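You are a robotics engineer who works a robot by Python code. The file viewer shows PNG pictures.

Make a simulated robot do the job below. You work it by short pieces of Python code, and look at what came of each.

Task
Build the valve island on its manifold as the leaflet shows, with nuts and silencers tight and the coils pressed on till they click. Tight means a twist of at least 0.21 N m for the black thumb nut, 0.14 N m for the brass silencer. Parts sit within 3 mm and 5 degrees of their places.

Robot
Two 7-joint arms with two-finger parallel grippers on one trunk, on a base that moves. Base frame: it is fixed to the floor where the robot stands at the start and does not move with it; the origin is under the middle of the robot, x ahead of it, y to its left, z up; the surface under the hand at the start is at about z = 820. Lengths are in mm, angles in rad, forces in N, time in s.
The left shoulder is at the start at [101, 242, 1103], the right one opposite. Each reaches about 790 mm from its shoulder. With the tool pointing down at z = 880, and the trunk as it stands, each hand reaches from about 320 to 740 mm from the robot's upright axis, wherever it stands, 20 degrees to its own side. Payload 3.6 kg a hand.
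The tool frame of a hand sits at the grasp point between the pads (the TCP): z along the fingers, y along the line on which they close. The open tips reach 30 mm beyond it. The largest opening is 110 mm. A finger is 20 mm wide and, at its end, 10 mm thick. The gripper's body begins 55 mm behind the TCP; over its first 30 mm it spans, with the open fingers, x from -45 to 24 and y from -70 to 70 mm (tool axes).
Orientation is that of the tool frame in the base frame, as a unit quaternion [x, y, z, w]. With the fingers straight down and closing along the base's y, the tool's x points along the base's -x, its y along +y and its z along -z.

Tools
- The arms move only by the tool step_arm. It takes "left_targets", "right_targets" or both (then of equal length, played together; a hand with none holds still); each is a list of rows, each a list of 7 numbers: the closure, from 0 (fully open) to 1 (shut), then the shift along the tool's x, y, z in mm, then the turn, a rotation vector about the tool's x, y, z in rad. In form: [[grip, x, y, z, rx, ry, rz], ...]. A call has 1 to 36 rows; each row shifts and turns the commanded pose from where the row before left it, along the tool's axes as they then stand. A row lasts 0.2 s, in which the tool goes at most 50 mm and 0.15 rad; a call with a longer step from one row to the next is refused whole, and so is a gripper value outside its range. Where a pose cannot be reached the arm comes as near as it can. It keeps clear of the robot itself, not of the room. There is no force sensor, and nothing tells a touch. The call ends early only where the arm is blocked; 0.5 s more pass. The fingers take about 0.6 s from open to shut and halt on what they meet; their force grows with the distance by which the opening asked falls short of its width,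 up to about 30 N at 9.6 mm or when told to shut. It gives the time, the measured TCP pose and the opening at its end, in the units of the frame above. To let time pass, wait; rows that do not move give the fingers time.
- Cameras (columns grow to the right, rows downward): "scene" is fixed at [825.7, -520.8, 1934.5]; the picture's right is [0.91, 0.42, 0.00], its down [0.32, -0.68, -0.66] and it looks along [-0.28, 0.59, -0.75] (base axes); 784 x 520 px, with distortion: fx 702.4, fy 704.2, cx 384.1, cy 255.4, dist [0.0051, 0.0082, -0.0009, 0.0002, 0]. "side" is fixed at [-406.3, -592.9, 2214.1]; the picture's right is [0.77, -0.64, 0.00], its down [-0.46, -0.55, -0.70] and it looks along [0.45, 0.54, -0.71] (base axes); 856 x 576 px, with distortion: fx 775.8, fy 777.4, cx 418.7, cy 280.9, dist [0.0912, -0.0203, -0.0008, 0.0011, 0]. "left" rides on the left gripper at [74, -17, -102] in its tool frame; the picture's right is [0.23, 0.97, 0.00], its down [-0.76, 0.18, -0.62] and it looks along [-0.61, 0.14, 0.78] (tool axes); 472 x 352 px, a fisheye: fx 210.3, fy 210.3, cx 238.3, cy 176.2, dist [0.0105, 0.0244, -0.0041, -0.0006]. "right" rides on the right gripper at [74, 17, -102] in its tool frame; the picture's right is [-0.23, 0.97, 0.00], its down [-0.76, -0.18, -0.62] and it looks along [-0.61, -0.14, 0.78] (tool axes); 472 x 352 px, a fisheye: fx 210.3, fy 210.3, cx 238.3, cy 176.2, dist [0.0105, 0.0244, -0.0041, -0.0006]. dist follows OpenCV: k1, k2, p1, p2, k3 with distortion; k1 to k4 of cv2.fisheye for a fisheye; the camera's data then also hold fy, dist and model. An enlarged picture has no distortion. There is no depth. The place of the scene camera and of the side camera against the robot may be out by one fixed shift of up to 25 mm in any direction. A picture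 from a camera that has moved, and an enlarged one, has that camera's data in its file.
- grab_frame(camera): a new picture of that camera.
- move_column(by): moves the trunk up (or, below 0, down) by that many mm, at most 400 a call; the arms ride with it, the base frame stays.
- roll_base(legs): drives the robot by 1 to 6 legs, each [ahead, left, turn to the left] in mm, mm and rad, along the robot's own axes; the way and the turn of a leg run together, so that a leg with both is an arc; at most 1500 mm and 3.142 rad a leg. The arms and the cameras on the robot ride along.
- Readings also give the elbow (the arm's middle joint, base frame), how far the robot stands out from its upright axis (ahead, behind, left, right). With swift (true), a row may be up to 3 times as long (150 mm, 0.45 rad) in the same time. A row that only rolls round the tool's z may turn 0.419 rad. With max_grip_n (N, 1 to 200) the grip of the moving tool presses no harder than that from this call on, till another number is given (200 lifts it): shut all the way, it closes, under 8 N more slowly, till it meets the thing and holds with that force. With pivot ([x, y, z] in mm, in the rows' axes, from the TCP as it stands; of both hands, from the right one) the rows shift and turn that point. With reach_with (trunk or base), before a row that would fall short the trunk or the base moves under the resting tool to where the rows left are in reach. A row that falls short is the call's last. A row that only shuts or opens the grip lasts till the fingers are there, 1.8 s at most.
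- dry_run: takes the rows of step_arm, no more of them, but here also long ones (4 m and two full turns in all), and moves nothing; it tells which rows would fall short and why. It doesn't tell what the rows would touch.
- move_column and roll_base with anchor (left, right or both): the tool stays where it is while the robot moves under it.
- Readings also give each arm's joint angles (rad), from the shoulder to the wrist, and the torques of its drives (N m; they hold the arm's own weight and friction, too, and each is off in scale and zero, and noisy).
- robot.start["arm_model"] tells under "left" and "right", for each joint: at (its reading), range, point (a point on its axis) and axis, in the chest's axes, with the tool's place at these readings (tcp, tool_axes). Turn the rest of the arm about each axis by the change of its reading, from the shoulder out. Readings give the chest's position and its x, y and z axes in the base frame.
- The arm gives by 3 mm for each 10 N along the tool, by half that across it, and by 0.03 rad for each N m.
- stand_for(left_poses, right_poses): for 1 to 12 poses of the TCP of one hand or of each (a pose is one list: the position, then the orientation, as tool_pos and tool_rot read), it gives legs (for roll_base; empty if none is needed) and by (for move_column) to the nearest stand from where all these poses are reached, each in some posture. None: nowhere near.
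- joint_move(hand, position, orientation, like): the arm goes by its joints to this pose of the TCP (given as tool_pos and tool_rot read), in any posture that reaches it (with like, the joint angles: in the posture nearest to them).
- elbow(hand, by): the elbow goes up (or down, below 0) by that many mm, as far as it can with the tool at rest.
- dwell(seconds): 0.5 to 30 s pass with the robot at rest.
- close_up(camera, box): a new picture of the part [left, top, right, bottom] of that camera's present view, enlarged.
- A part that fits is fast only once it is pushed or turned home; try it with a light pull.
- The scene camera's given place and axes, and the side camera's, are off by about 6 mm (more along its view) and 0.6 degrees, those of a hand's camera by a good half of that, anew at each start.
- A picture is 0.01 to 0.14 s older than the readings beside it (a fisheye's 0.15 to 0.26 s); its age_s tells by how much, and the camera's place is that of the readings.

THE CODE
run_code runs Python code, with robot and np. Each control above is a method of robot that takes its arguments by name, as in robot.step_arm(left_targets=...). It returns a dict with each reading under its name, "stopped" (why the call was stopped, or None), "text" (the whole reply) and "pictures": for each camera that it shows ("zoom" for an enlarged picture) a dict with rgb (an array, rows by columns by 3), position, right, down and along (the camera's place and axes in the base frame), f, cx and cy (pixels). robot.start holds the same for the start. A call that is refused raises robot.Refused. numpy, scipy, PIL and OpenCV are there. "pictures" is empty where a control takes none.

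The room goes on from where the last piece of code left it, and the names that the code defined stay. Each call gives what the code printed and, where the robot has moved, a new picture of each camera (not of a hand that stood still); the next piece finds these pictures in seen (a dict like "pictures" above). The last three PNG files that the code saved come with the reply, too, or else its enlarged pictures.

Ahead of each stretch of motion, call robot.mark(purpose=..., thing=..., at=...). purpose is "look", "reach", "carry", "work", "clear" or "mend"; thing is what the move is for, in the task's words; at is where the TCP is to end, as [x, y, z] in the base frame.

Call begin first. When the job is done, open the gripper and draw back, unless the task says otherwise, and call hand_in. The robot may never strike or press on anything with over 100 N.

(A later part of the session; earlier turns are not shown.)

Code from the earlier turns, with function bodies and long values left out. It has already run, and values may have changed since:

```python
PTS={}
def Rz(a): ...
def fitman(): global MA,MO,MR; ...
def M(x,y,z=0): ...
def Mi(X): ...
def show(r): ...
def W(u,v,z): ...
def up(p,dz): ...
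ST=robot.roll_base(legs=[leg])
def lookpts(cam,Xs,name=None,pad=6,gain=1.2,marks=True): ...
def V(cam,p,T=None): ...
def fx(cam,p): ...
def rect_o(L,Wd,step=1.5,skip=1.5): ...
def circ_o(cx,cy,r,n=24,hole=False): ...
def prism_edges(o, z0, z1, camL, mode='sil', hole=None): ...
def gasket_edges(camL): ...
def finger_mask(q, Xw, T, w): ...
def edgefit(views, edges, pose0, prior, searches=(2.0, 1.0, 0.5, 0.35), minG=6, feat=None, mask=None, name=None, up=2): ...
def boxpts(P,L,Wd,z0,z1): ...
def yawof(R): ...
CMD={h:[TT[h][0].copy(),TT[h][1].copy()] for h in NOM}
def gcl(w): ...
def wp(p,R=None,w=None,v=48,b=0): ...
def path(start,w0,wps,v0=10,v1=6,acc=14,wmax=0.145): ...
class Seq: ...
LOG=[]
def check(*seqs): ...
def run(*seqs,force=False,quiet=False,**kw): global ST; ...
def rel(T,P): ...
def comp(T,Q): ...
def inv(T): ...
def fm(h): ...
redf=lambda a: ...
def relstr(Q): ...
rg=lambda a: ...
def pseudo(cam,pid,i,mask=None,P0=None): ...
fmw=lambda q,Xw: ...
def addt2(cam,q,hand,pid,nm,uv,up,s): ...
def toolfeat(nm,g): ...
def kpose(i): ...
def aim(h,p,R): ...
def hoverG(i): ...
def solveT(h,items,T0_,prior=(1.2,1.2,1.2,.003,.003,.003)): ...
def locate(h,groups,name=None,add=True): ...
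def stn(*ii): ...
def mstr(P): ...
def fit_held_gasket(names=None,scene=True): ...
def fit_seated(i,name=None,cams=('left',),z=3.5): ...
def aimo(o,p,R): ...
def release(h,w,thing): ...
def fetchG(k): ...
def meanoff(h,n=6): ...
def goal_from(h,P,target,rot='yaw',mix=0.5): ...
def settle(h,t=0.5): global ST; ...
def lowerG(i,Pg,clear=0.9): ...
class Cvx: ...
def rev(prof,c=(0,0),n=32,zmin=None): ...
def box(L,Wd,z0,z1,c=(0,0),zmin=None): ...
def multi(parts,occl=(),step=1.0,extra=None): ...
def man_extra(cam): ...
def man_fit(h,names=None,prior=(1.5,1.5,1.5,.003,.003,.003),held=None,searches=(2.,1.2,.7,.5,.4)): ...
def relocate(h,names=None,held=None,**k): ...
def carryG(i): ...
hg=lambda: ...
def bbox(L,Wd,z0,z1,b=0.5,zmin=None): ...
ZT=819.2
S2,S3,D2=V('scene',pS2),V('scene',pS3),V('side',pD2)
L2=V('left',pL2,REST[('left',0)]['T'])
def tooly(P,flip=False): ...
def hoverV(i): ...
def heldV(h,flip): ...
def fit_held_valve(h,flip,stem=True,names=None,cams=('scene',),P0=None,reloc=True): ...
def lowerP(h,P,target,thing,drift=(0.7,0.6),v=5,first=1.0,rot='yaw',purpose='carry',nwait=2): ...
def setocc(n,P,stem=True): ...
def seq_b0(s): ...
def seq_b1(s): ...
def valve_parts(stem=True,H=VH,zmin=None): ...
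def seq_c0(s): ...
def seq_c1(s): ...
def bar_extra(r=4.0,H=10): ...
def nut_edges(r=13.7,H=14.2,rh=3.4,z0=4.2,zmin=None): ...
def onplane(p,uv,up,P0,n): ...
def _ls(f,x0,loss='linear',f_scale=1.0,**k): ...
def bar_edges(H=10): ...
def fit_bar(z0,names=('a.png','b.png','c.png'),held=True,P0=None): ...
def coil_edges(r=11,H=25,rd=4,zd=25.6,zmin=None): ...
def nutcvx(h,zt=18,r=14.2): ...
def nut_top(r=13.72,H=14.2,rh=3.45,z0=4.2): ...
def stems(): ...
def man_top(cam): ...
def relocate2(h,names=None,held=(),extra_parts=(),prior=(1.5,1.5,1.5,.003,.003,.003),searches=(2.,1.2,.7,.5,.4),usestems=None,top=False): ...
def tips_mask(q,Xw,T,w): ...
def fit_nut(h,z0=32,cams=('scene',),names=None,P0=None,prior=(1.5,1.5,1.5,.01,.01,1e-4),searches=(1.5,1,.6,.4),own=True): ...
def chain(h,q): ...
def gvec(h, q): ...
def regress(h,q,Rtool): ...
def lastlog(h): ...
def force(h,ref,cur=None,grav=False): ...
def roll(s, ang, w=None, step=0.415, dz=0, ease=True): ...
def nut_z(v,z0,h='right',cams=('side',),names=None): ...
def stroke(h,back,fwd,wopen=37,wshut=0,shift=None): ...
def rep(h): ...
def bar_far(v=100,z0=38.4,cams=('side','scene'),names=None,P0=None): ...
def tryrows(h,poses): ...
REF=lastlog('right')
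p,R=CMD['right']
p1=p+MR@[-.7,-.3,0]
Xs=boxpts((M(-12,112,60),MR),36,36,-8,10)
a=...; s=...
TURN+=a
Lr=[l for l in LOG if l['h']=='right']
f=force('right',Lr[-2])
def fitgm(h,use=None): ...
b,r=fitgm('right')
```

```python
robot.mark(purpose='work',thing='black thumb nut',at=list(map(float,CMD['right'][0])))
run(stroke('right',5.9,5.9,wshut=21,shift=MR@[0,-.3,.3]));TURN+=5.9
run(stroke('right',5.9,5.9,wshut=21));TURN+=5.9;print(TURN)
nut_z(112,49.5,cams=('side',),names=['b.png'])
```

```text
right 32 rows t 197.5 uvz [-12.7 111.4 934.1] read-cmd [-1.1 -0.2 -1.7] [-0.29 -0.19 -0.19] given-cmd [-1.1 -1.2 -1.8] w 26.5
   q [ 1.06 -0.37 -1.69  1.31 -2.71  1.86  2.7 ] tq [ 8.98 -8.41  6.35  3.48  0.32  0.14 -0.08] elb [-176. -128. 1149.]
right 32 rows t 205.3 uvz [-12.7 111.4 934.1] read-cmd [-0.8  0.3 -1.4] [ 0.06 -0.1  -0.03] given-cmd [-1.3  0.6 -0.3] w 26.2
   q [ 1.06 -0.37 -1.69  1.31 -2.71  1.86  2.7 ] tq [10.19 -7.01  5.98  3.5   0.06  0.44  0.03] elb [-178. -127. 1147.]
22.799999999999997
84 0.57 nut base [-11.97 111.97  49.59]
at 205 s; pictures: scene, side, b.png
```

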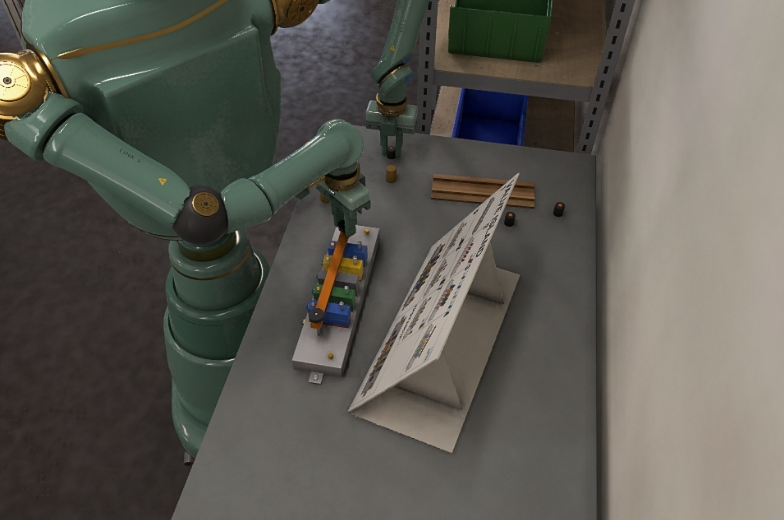

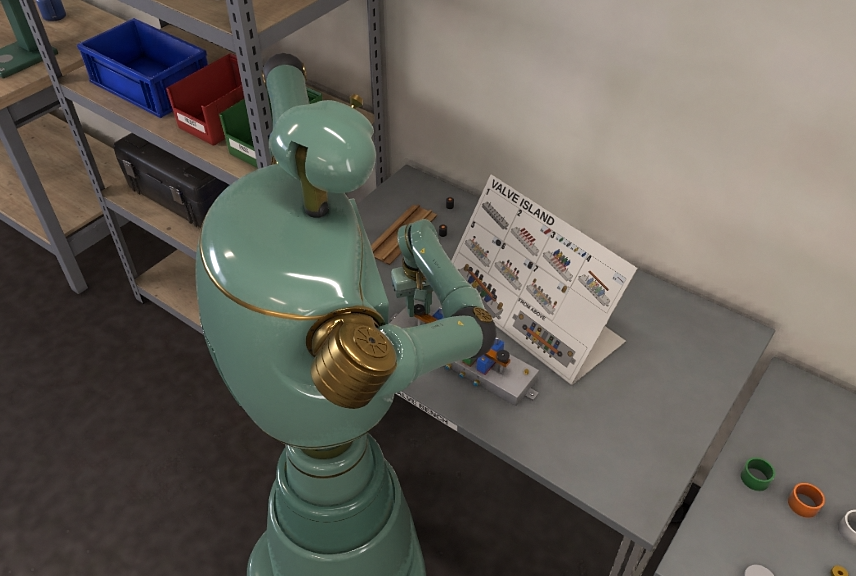

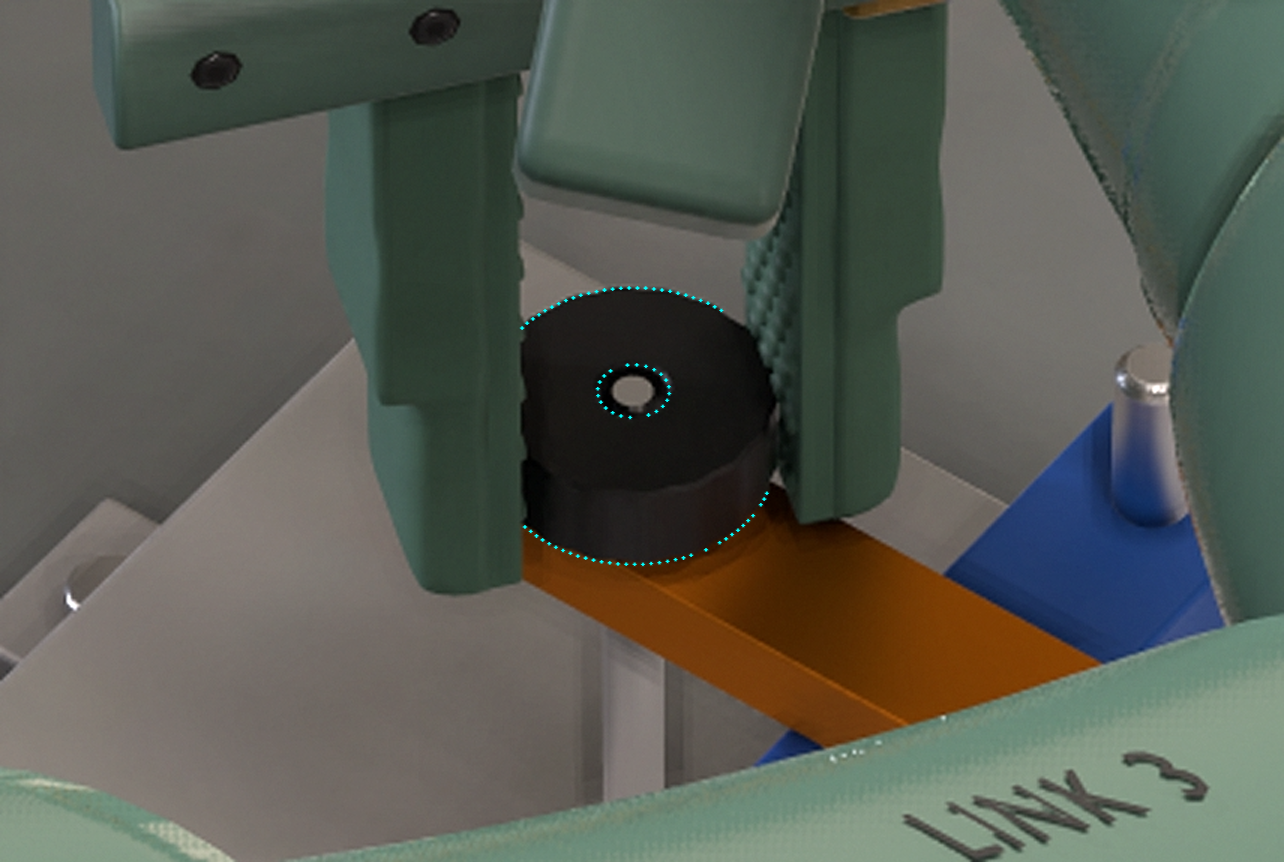

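```python
robot.mark(purpose='work',thing='black thumb nut',at=list(map(float,CMD['right'][0])))
run(stroke('right',5.6,1.9,wshut=20),quiet=True);done=1.9
t7=rep('right')
while abs(t7)<.15 and done<5.55:
    a=min(.83,5.6-done);run(roll(Seq('right'),a,ease=False),quiet=True);done+=a;print(round(done,2),end=' ');t7=rep('right')
Xs=boxpts((M(-12,112,56),MR),40,40,-8,10);q=lookpts('right',Xs,'b.png',pad=1,gain=2.5,marks=False)
```

```text
tq7 0.03 roll lag -0.08 w 26.2 q7 -0.93 t 211.1
2.73 tq7 0.09 roll lag -0.18 w 26.2 q7 -0.1 t 212.1
3.56 tq7 0.1 roll lag -0.15 w 26.2 q7 0.73 t 212.9
4.39 tq7 0.23 roll lag 0.11 w 26.2 q7 1.55 t 213.7
at 214 s; pictures: scene, right, side, b.png
```

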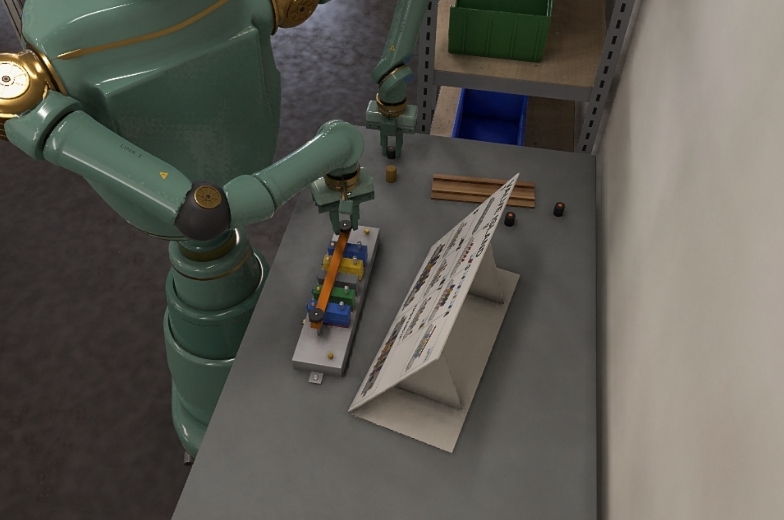

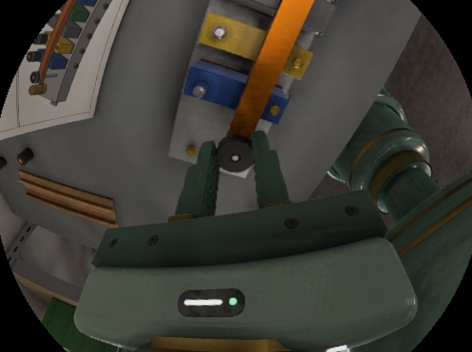

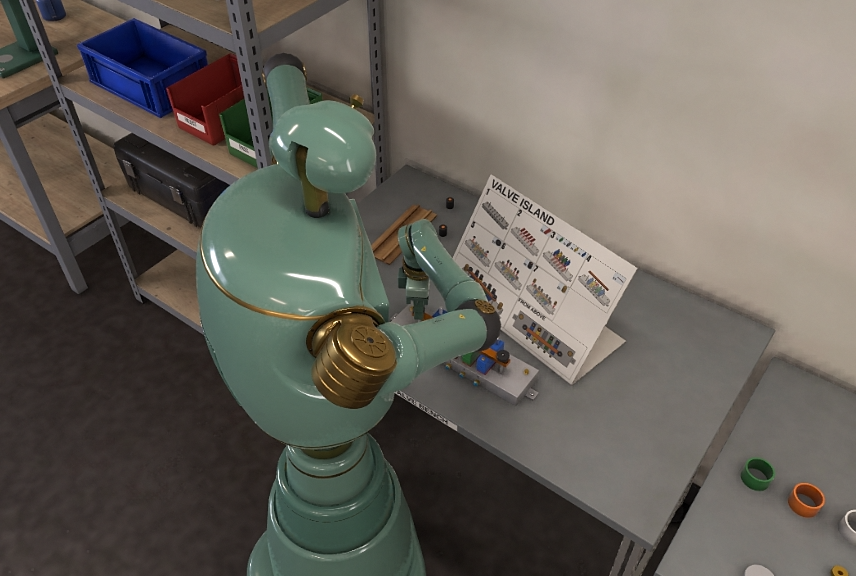

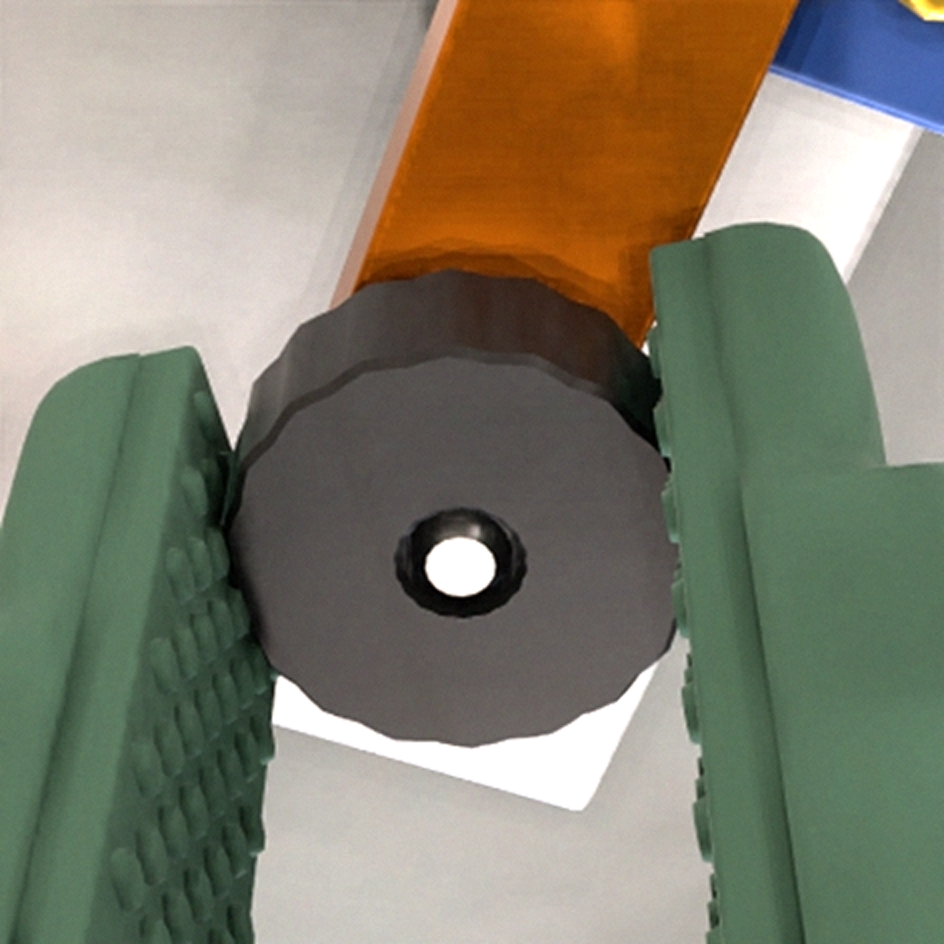

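```python
def tq7(h,n=12):
    o=[]
    for i in range(n):
        r=robot.grab_frame(camera=h)
        if h+'_joint torques' not in r: print(r.keys());break
        o.append(r[h+'_joint torques'][6])
    print(np.round(o,2),'mean',np.mean(o).round(3) if o else None,'t',r.get('time'));return np.mean(o)
tq7('right')
```

```text
dict_keys(['stopped', 'text', 'taken', 'pictures'])
[] mean None t None
at 214 s; pictures: none, as the robot has not moved
```

```python
robot.mark(purpose='work',thing='black thumb nut',at=list(map(float,CMD['right'][0])))
while t7<.34 and done<5.6:
    a=min(.62,5.63-done);run(roll(Seq('right'),a,ease=False),quiet=True);done+=a;print(round(done,2),end=' ');t7=rep('right')
Xs=boxpts((M(-12,112,56),MR),40,40,-8,10);q=lookpts('right',Xs,'b.png',pad=1,gain=2.5,marks=False)
```

```text
5.01 tq7 0.29 roll lag 0.38 w 26.2 q7 2.18 t 214.5
5.63 tq7 0.09 roll lag 0.45 w 26.9 q7 2.75 t 215.6
at 216 s; pictures: scene, right, side, b.png
```

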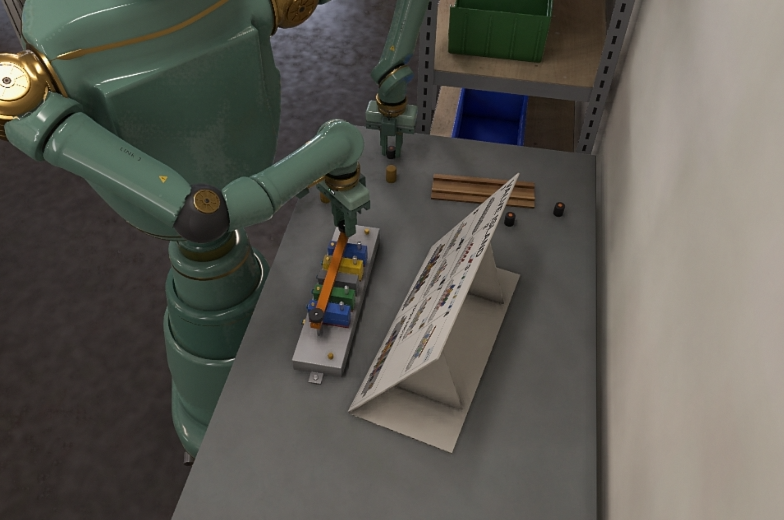

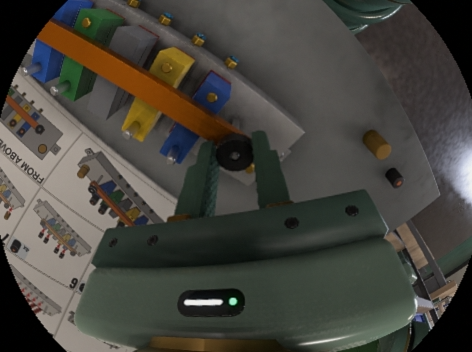

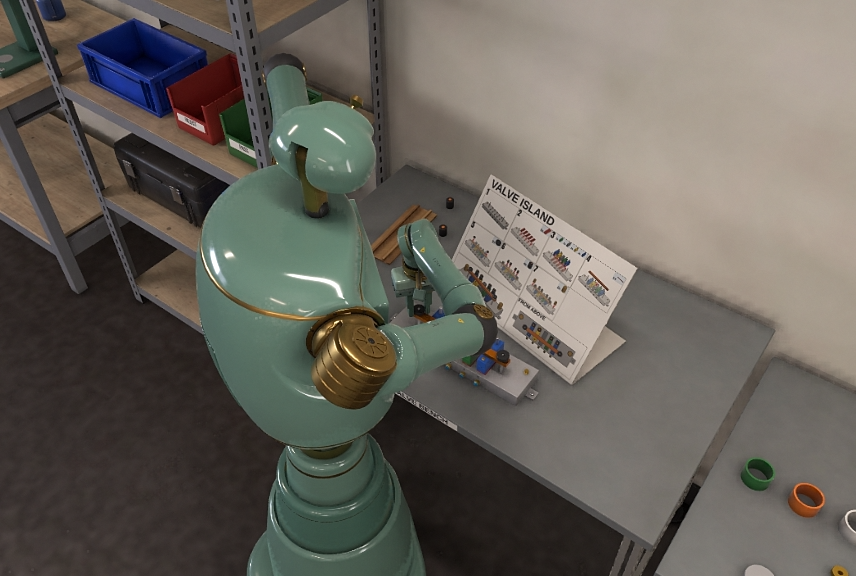

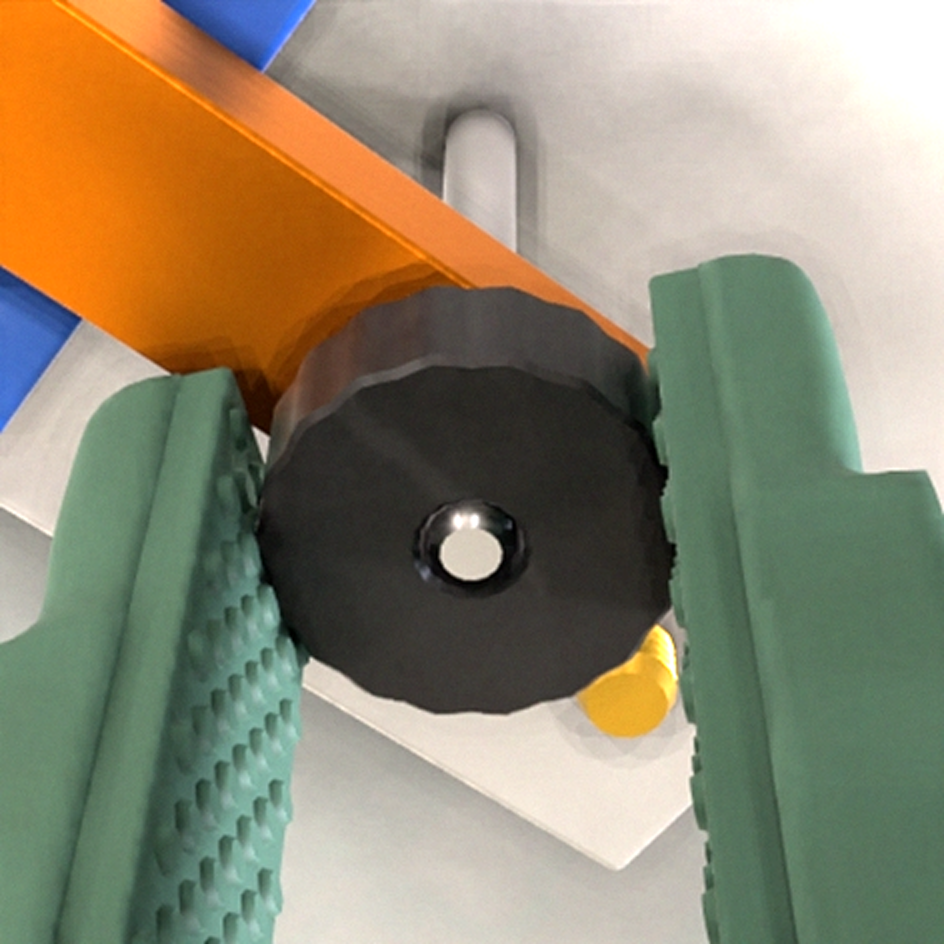

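```python
print(ST["right joints allow a turn about the tool's z of"])
robot.mark(purpose='work',thing='black thumb nut',at=list(map(float,CMD['right'][0])))
s=roll(Seq('right').grip(0),.22,ease=False);run(s,quiet=True);t7=rep('right')
nut_z(112,48.7,cams=('side',),names=['a.png'])
```

```text
[0.349, -5.934]
tq7 0.3 roll lag 0.38 w 26.9 q7 2.93 t 217.0
113 0.65 nut base [-11.99 111.99  48.76]
at 217 s; pictures: scene, right, side, a.png
```

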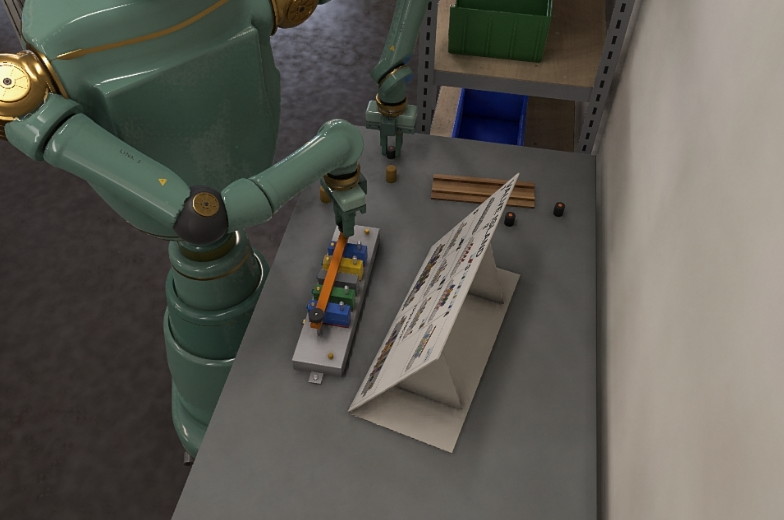

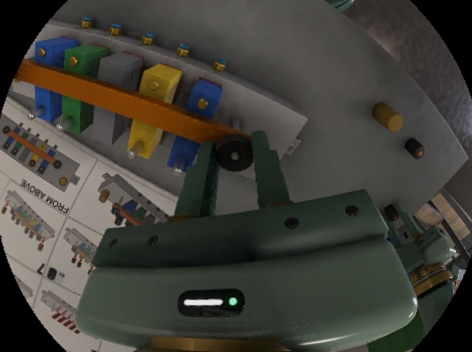

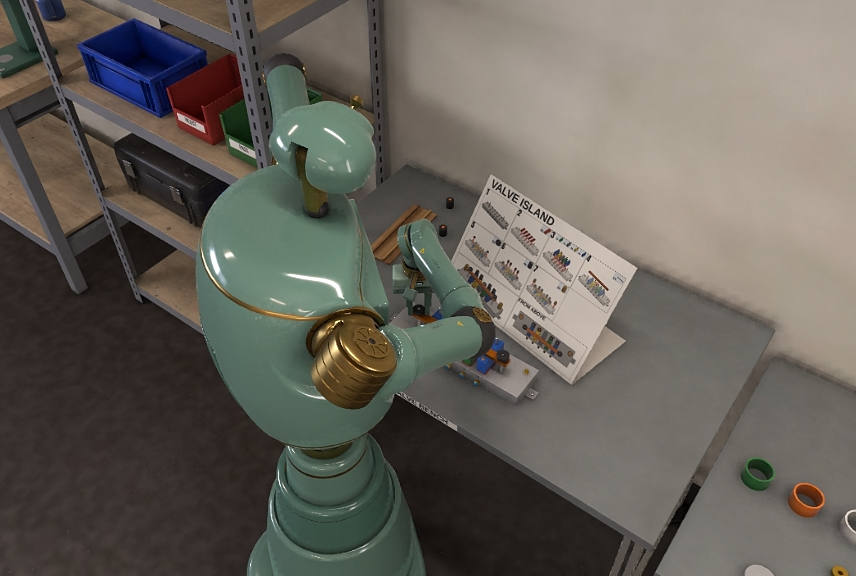

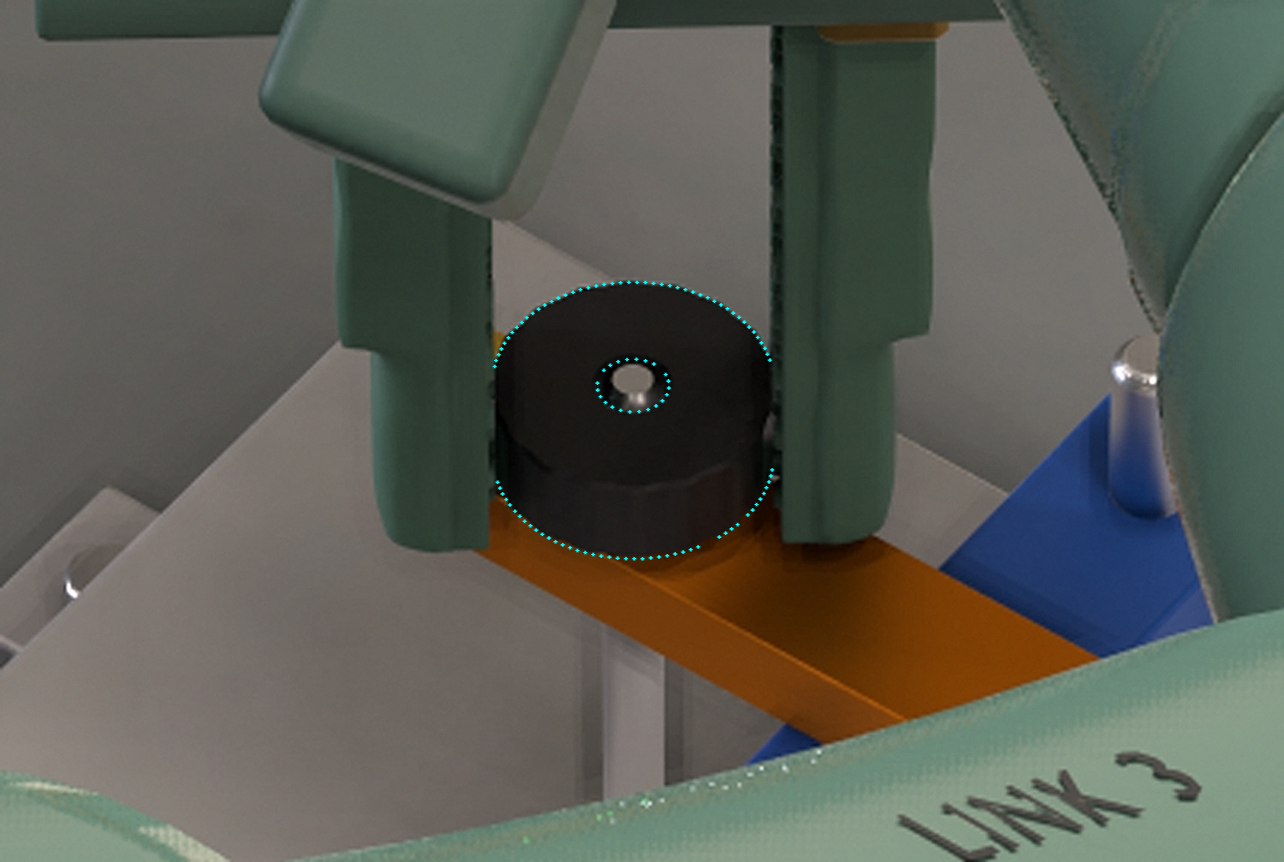

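```python
def overlay_roll(s,ang,i0=0,i1=None,ramp=True):
    # add a roll about the tool's z, spread over rows i0..i1, to a sequence
    n=len(s.L);i1=n if i1 is None else i1;wt=np.zeros(n);wt[i0:i1]=1
    if ramp and i1-i0>=4: wt[i0]=wt[i1-1]=.55
    c=np.cumsum(wt)/wt.sum()*ang
    s.L=[(w,p,R@Rz(a)) for (w,p,R),a in zip(s.L,c)];s.R=s.L[-1][2].copy();print('max roll/row',np.abs(np.diff(np.r_[0,c])).max().round(3));return s
release('right',44,'black thumb nut')
p,R=CMD['right'];g=W(-11.8,-112,933.9)
s=Seq('right').go(wp(up(p,40),R,v=22,b=18),wp(up(g,40),R,v=40,b=18),wp(g,R,v=13),v0=8,v1=4)
overlay_roll(s,-4.0,0,len(s.L)-1);s.grip(0)
for a in s.L: print((Mi(a[1])+[0,0,MO[2]]).round(0),round(a[0]),round(yawof(a[2])-180))
print(check(s))
```

```text
max roll/row 0.396
[-13. 111. 948.] 44 -296
[-13. 108. 968.] 44 -273
[-13.  84. 974.] 44 -251
[-12.  47. 974.] 44 -228
[-12.   9. 974.] 44 -205
[-12. -29. 974.] 44 -183
[-12. -67. 974.] 44 -160
[-12. -95. 974.] 44 -137
[ -12. -109.  967.] 44 -115
[ -12. -112.  955.] 44 -92
[ -12. -112.  943.] 44 -79
[ -12. -112.  934.] 44 -79
[ -12. -112.  934.] 0 -79
(13, 'every row is in reach')
at 218 s; pictures: scene, right, side
```

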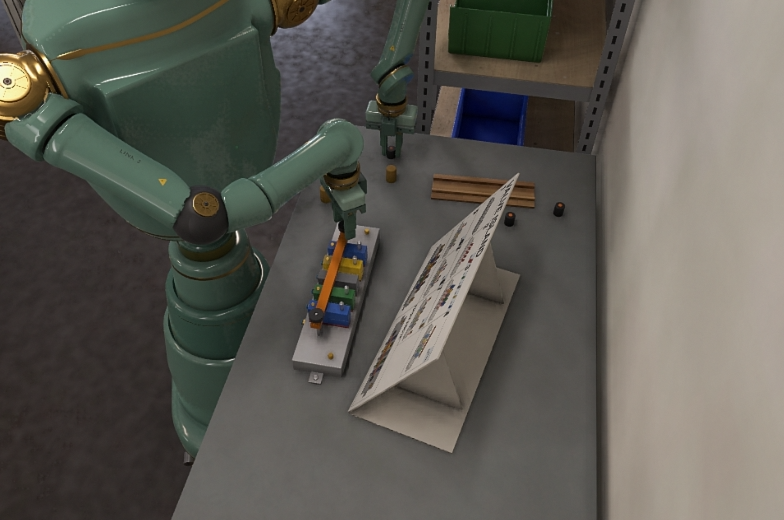

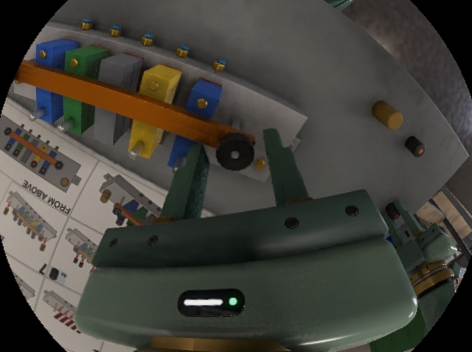

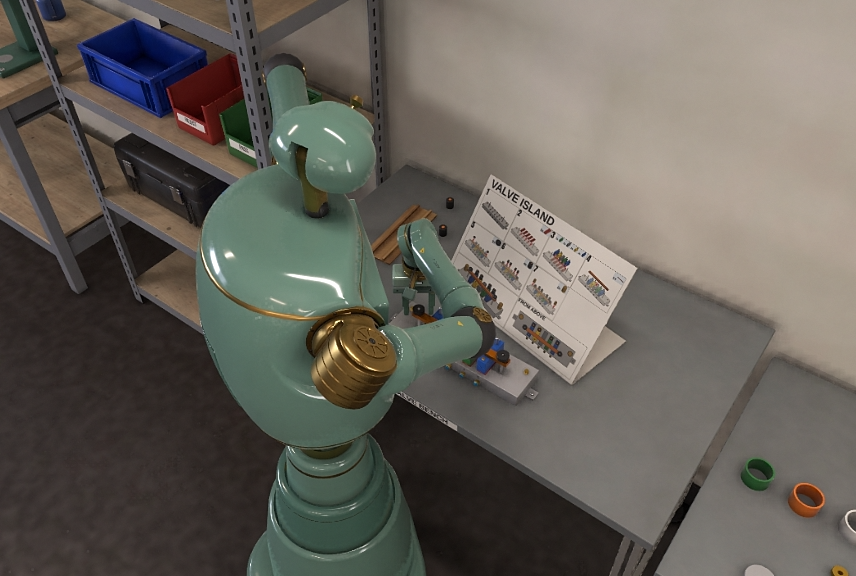

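```python
robot.mark(purpose='reach',thing='black thumb nut',at=list(map(float,g)))
run(s,swift=True);t7=rep('right')
robot.mark(purpose='work',thing='black thumb nut',at=list(map(float,g)))
done=0
while t7<.30 and done<3.6:
    a=.83 if t7<.22 else .41;run(roll(Seq('right'),a,ease=False),quiet=True);done+=a;print(round(done,2),end=' ');t7=rep('right')
Xs=boxpts((M(-12,-112,56),MR),40,40,-8,10);q=lookpts('right',Xs,'b.png',pad=1,gain=2.5,marks=False)
```

```text
right 13 rows t 221.2 uvz [ -11.8 -112.   933.9] read-cmd [-0.9  0.1 -0.4] [ 0.25 -0.06  0.22] given-cmd [-0.9 -1.6  0.4] w 26.9
   q [ 1.6   0.05 -2.12  1.56 -1.93  1.19 -0.99] tq [12.92  0.01  5.59 -0.45  0.16  0.36  0.17] elb [-196. -282. 1276.]
tq7 0.17 roll lag 0.22 w 26.9 q7 -0.99 t 221.2
0.83 tq7 0.37 roll lag 0.39 w 26.0 q7 -0.2 t 222.1
at 222 s; pictures: scene, right, side, b.png
```

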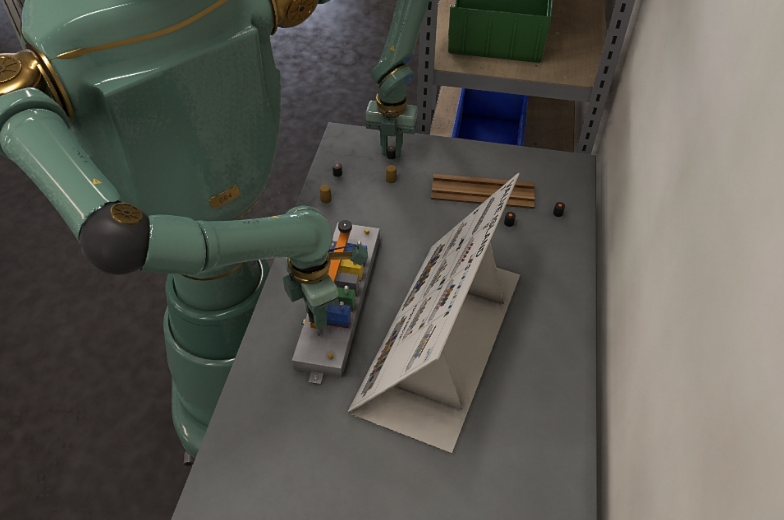

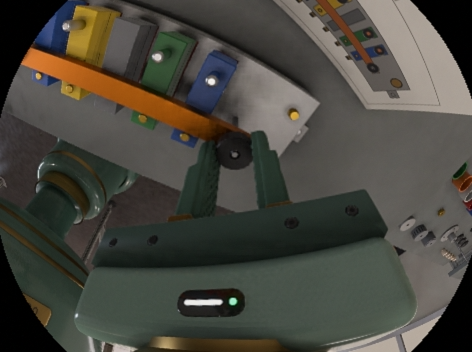

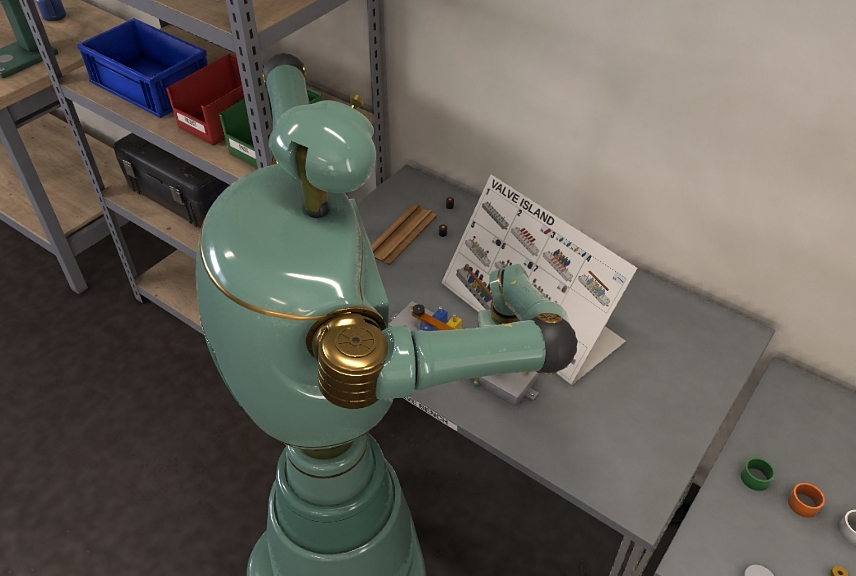

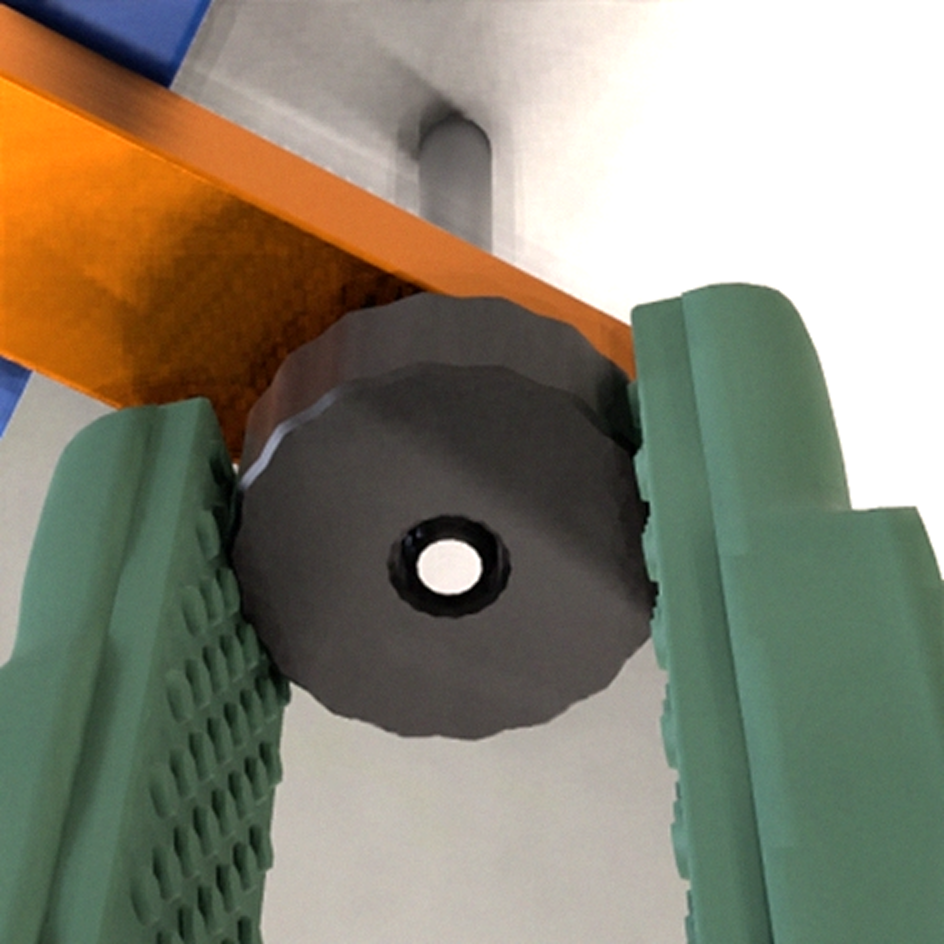

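```python
robot.mark(purpose='work',thing='black thumb nut',at=list(map(float,g)))
run(roll(Seq('right'),.41,ease=False),quiet=True);t7=rep('right')
Xs=boxpts((M(-12,-112,56),MR),40,40,-8,10);q=lookpts('right',Xs,'b.png',pad=1,gain=2.5,marks=False)
show(ST)
```

```text
tq7 0.38 roll lag 0.67 w 26.8 q7 0.18 t 222.6
t 222.6 stopped None
left pos [299.5 663.4 855.6] uv [ 19.3 441. ] ypr [-76.03   0.     0.  ] w 21.2 q [-0.22  1.73 -1.2   2.13  0.34 -0.48  0.65] elb [  60.  522. 1325.]
right pos [398.4 118.3 933.3] uv [ -13.3 -112.1] ypr [-149.73    0.28   -0.16] w 26.8 q [ 1.49  0.1  -1.98  1.56 -2.1   1.35  0.18] elb [-208. -289. 1249.]
base [32.5, 271.0, -0.427] chest [55.4, 260.9, 1305.5] [ 0.908 -0.415 -0.063]
at 223 s; pictures: scene, right, side, b.png
```

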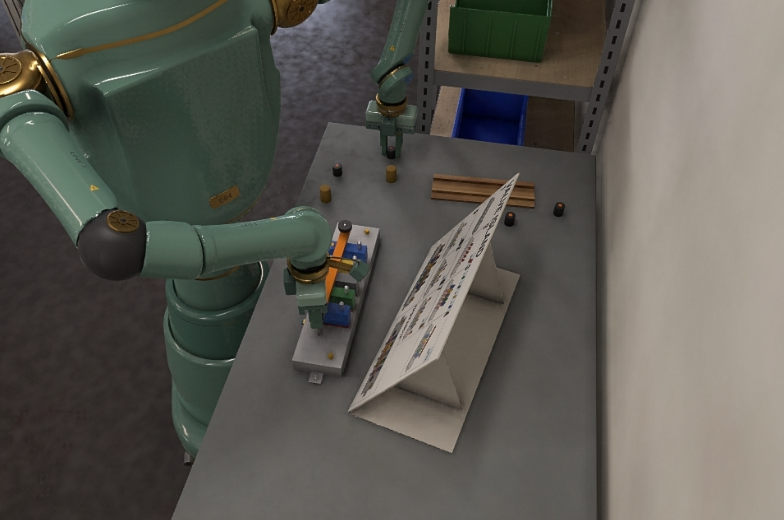

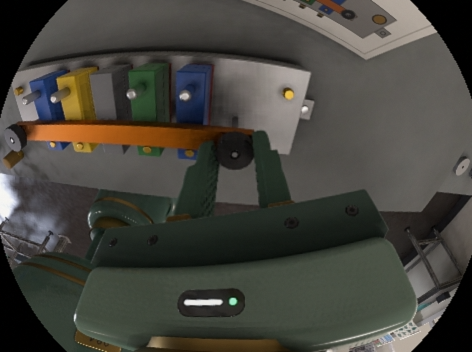

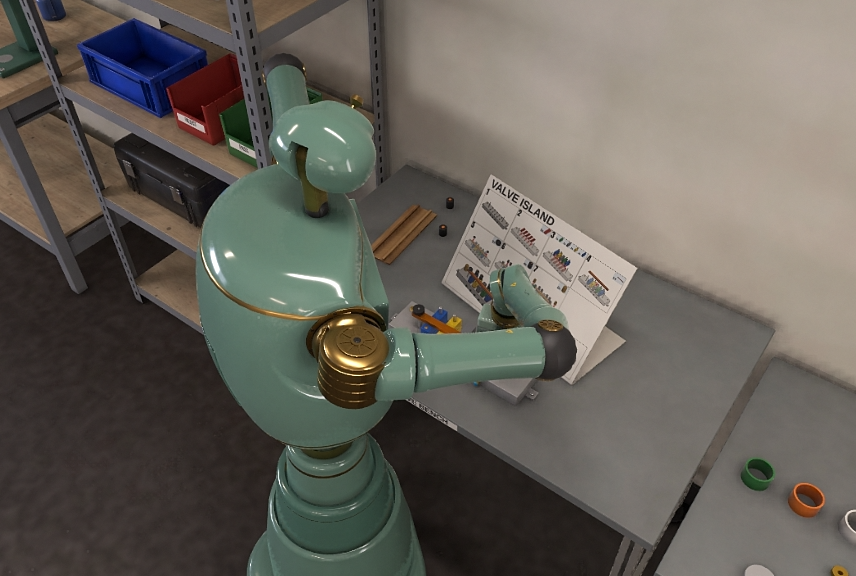

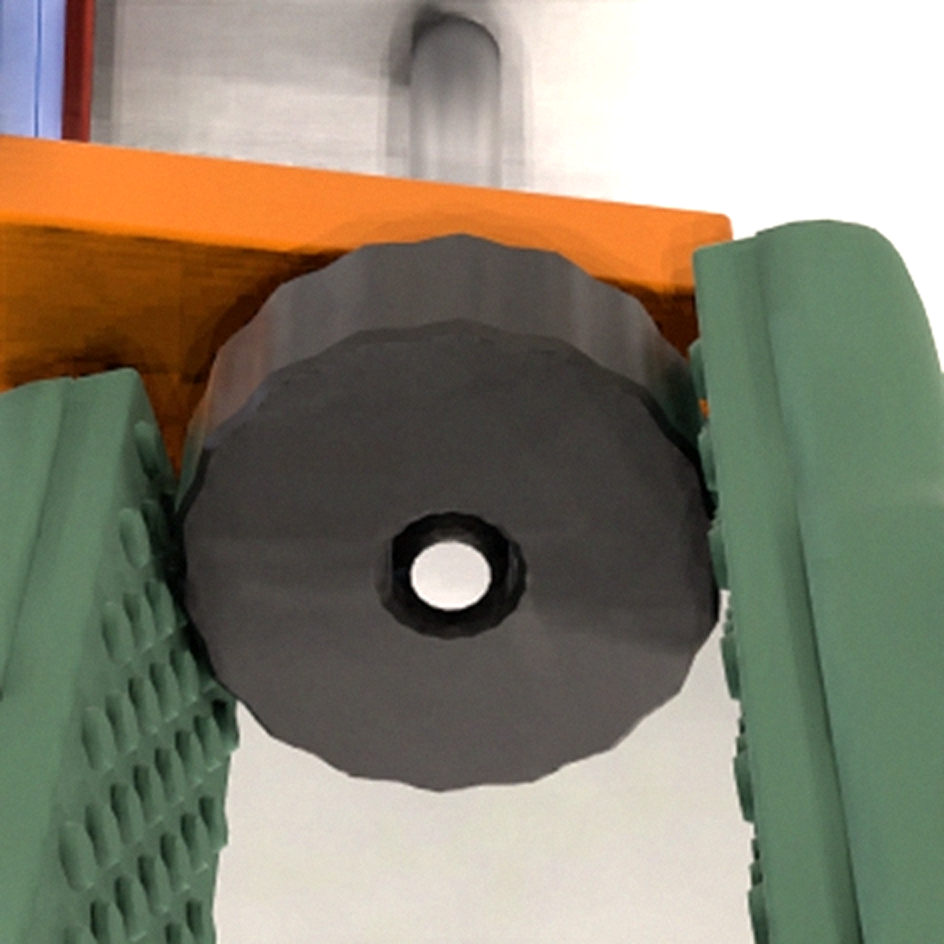

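```python
SIL={'S0':np.array([227.6,467.5,ZT]),'S1':np.array([333.6,588.1,ZT])}
a=lookpts('scene',np.r_[boxpts((SIL['S0'],MR),34,34,0,42),boxpts((np.r_[PTS['C0'][:2],ZT],MR),30,30,0,30)],'a.png',pad=3,gain=1.8,marks=False)
b=lookpts('scene',boxpts((SIL['S1'],MR),34,34,0,42),'b.png',pad=3,gain=1.8,marks=False)
c=lookpts('right',boxpts((SIL['S0'],MR),34,34,0,42),'c.png',pad=3,gain=1.8,marks=False)
print(type(S2),type(L2),[ (k,type(v)) for k,v in S2.items()][:12])
```

```text
<class 'dict'> <class 'dict'> [('position', <class 'numpy.ndarray'>), ('right', <class 'numpy.ndarray'>), ('down', <class 'numpy.ndarray'>), ('along', <class 'numpy.ndarray'>), ('f', <class 'float'>), ('cx', <class 'float'>), ('cy', <class 'float'>), ('age_s', <class 'float'>), ('rgb', <class 'numpy.ndarray'>), ('raw', <class 'dict'>), ('cam', <class 'str'>)]
at 223 s; pictures: a.png, b.png, c.png
```

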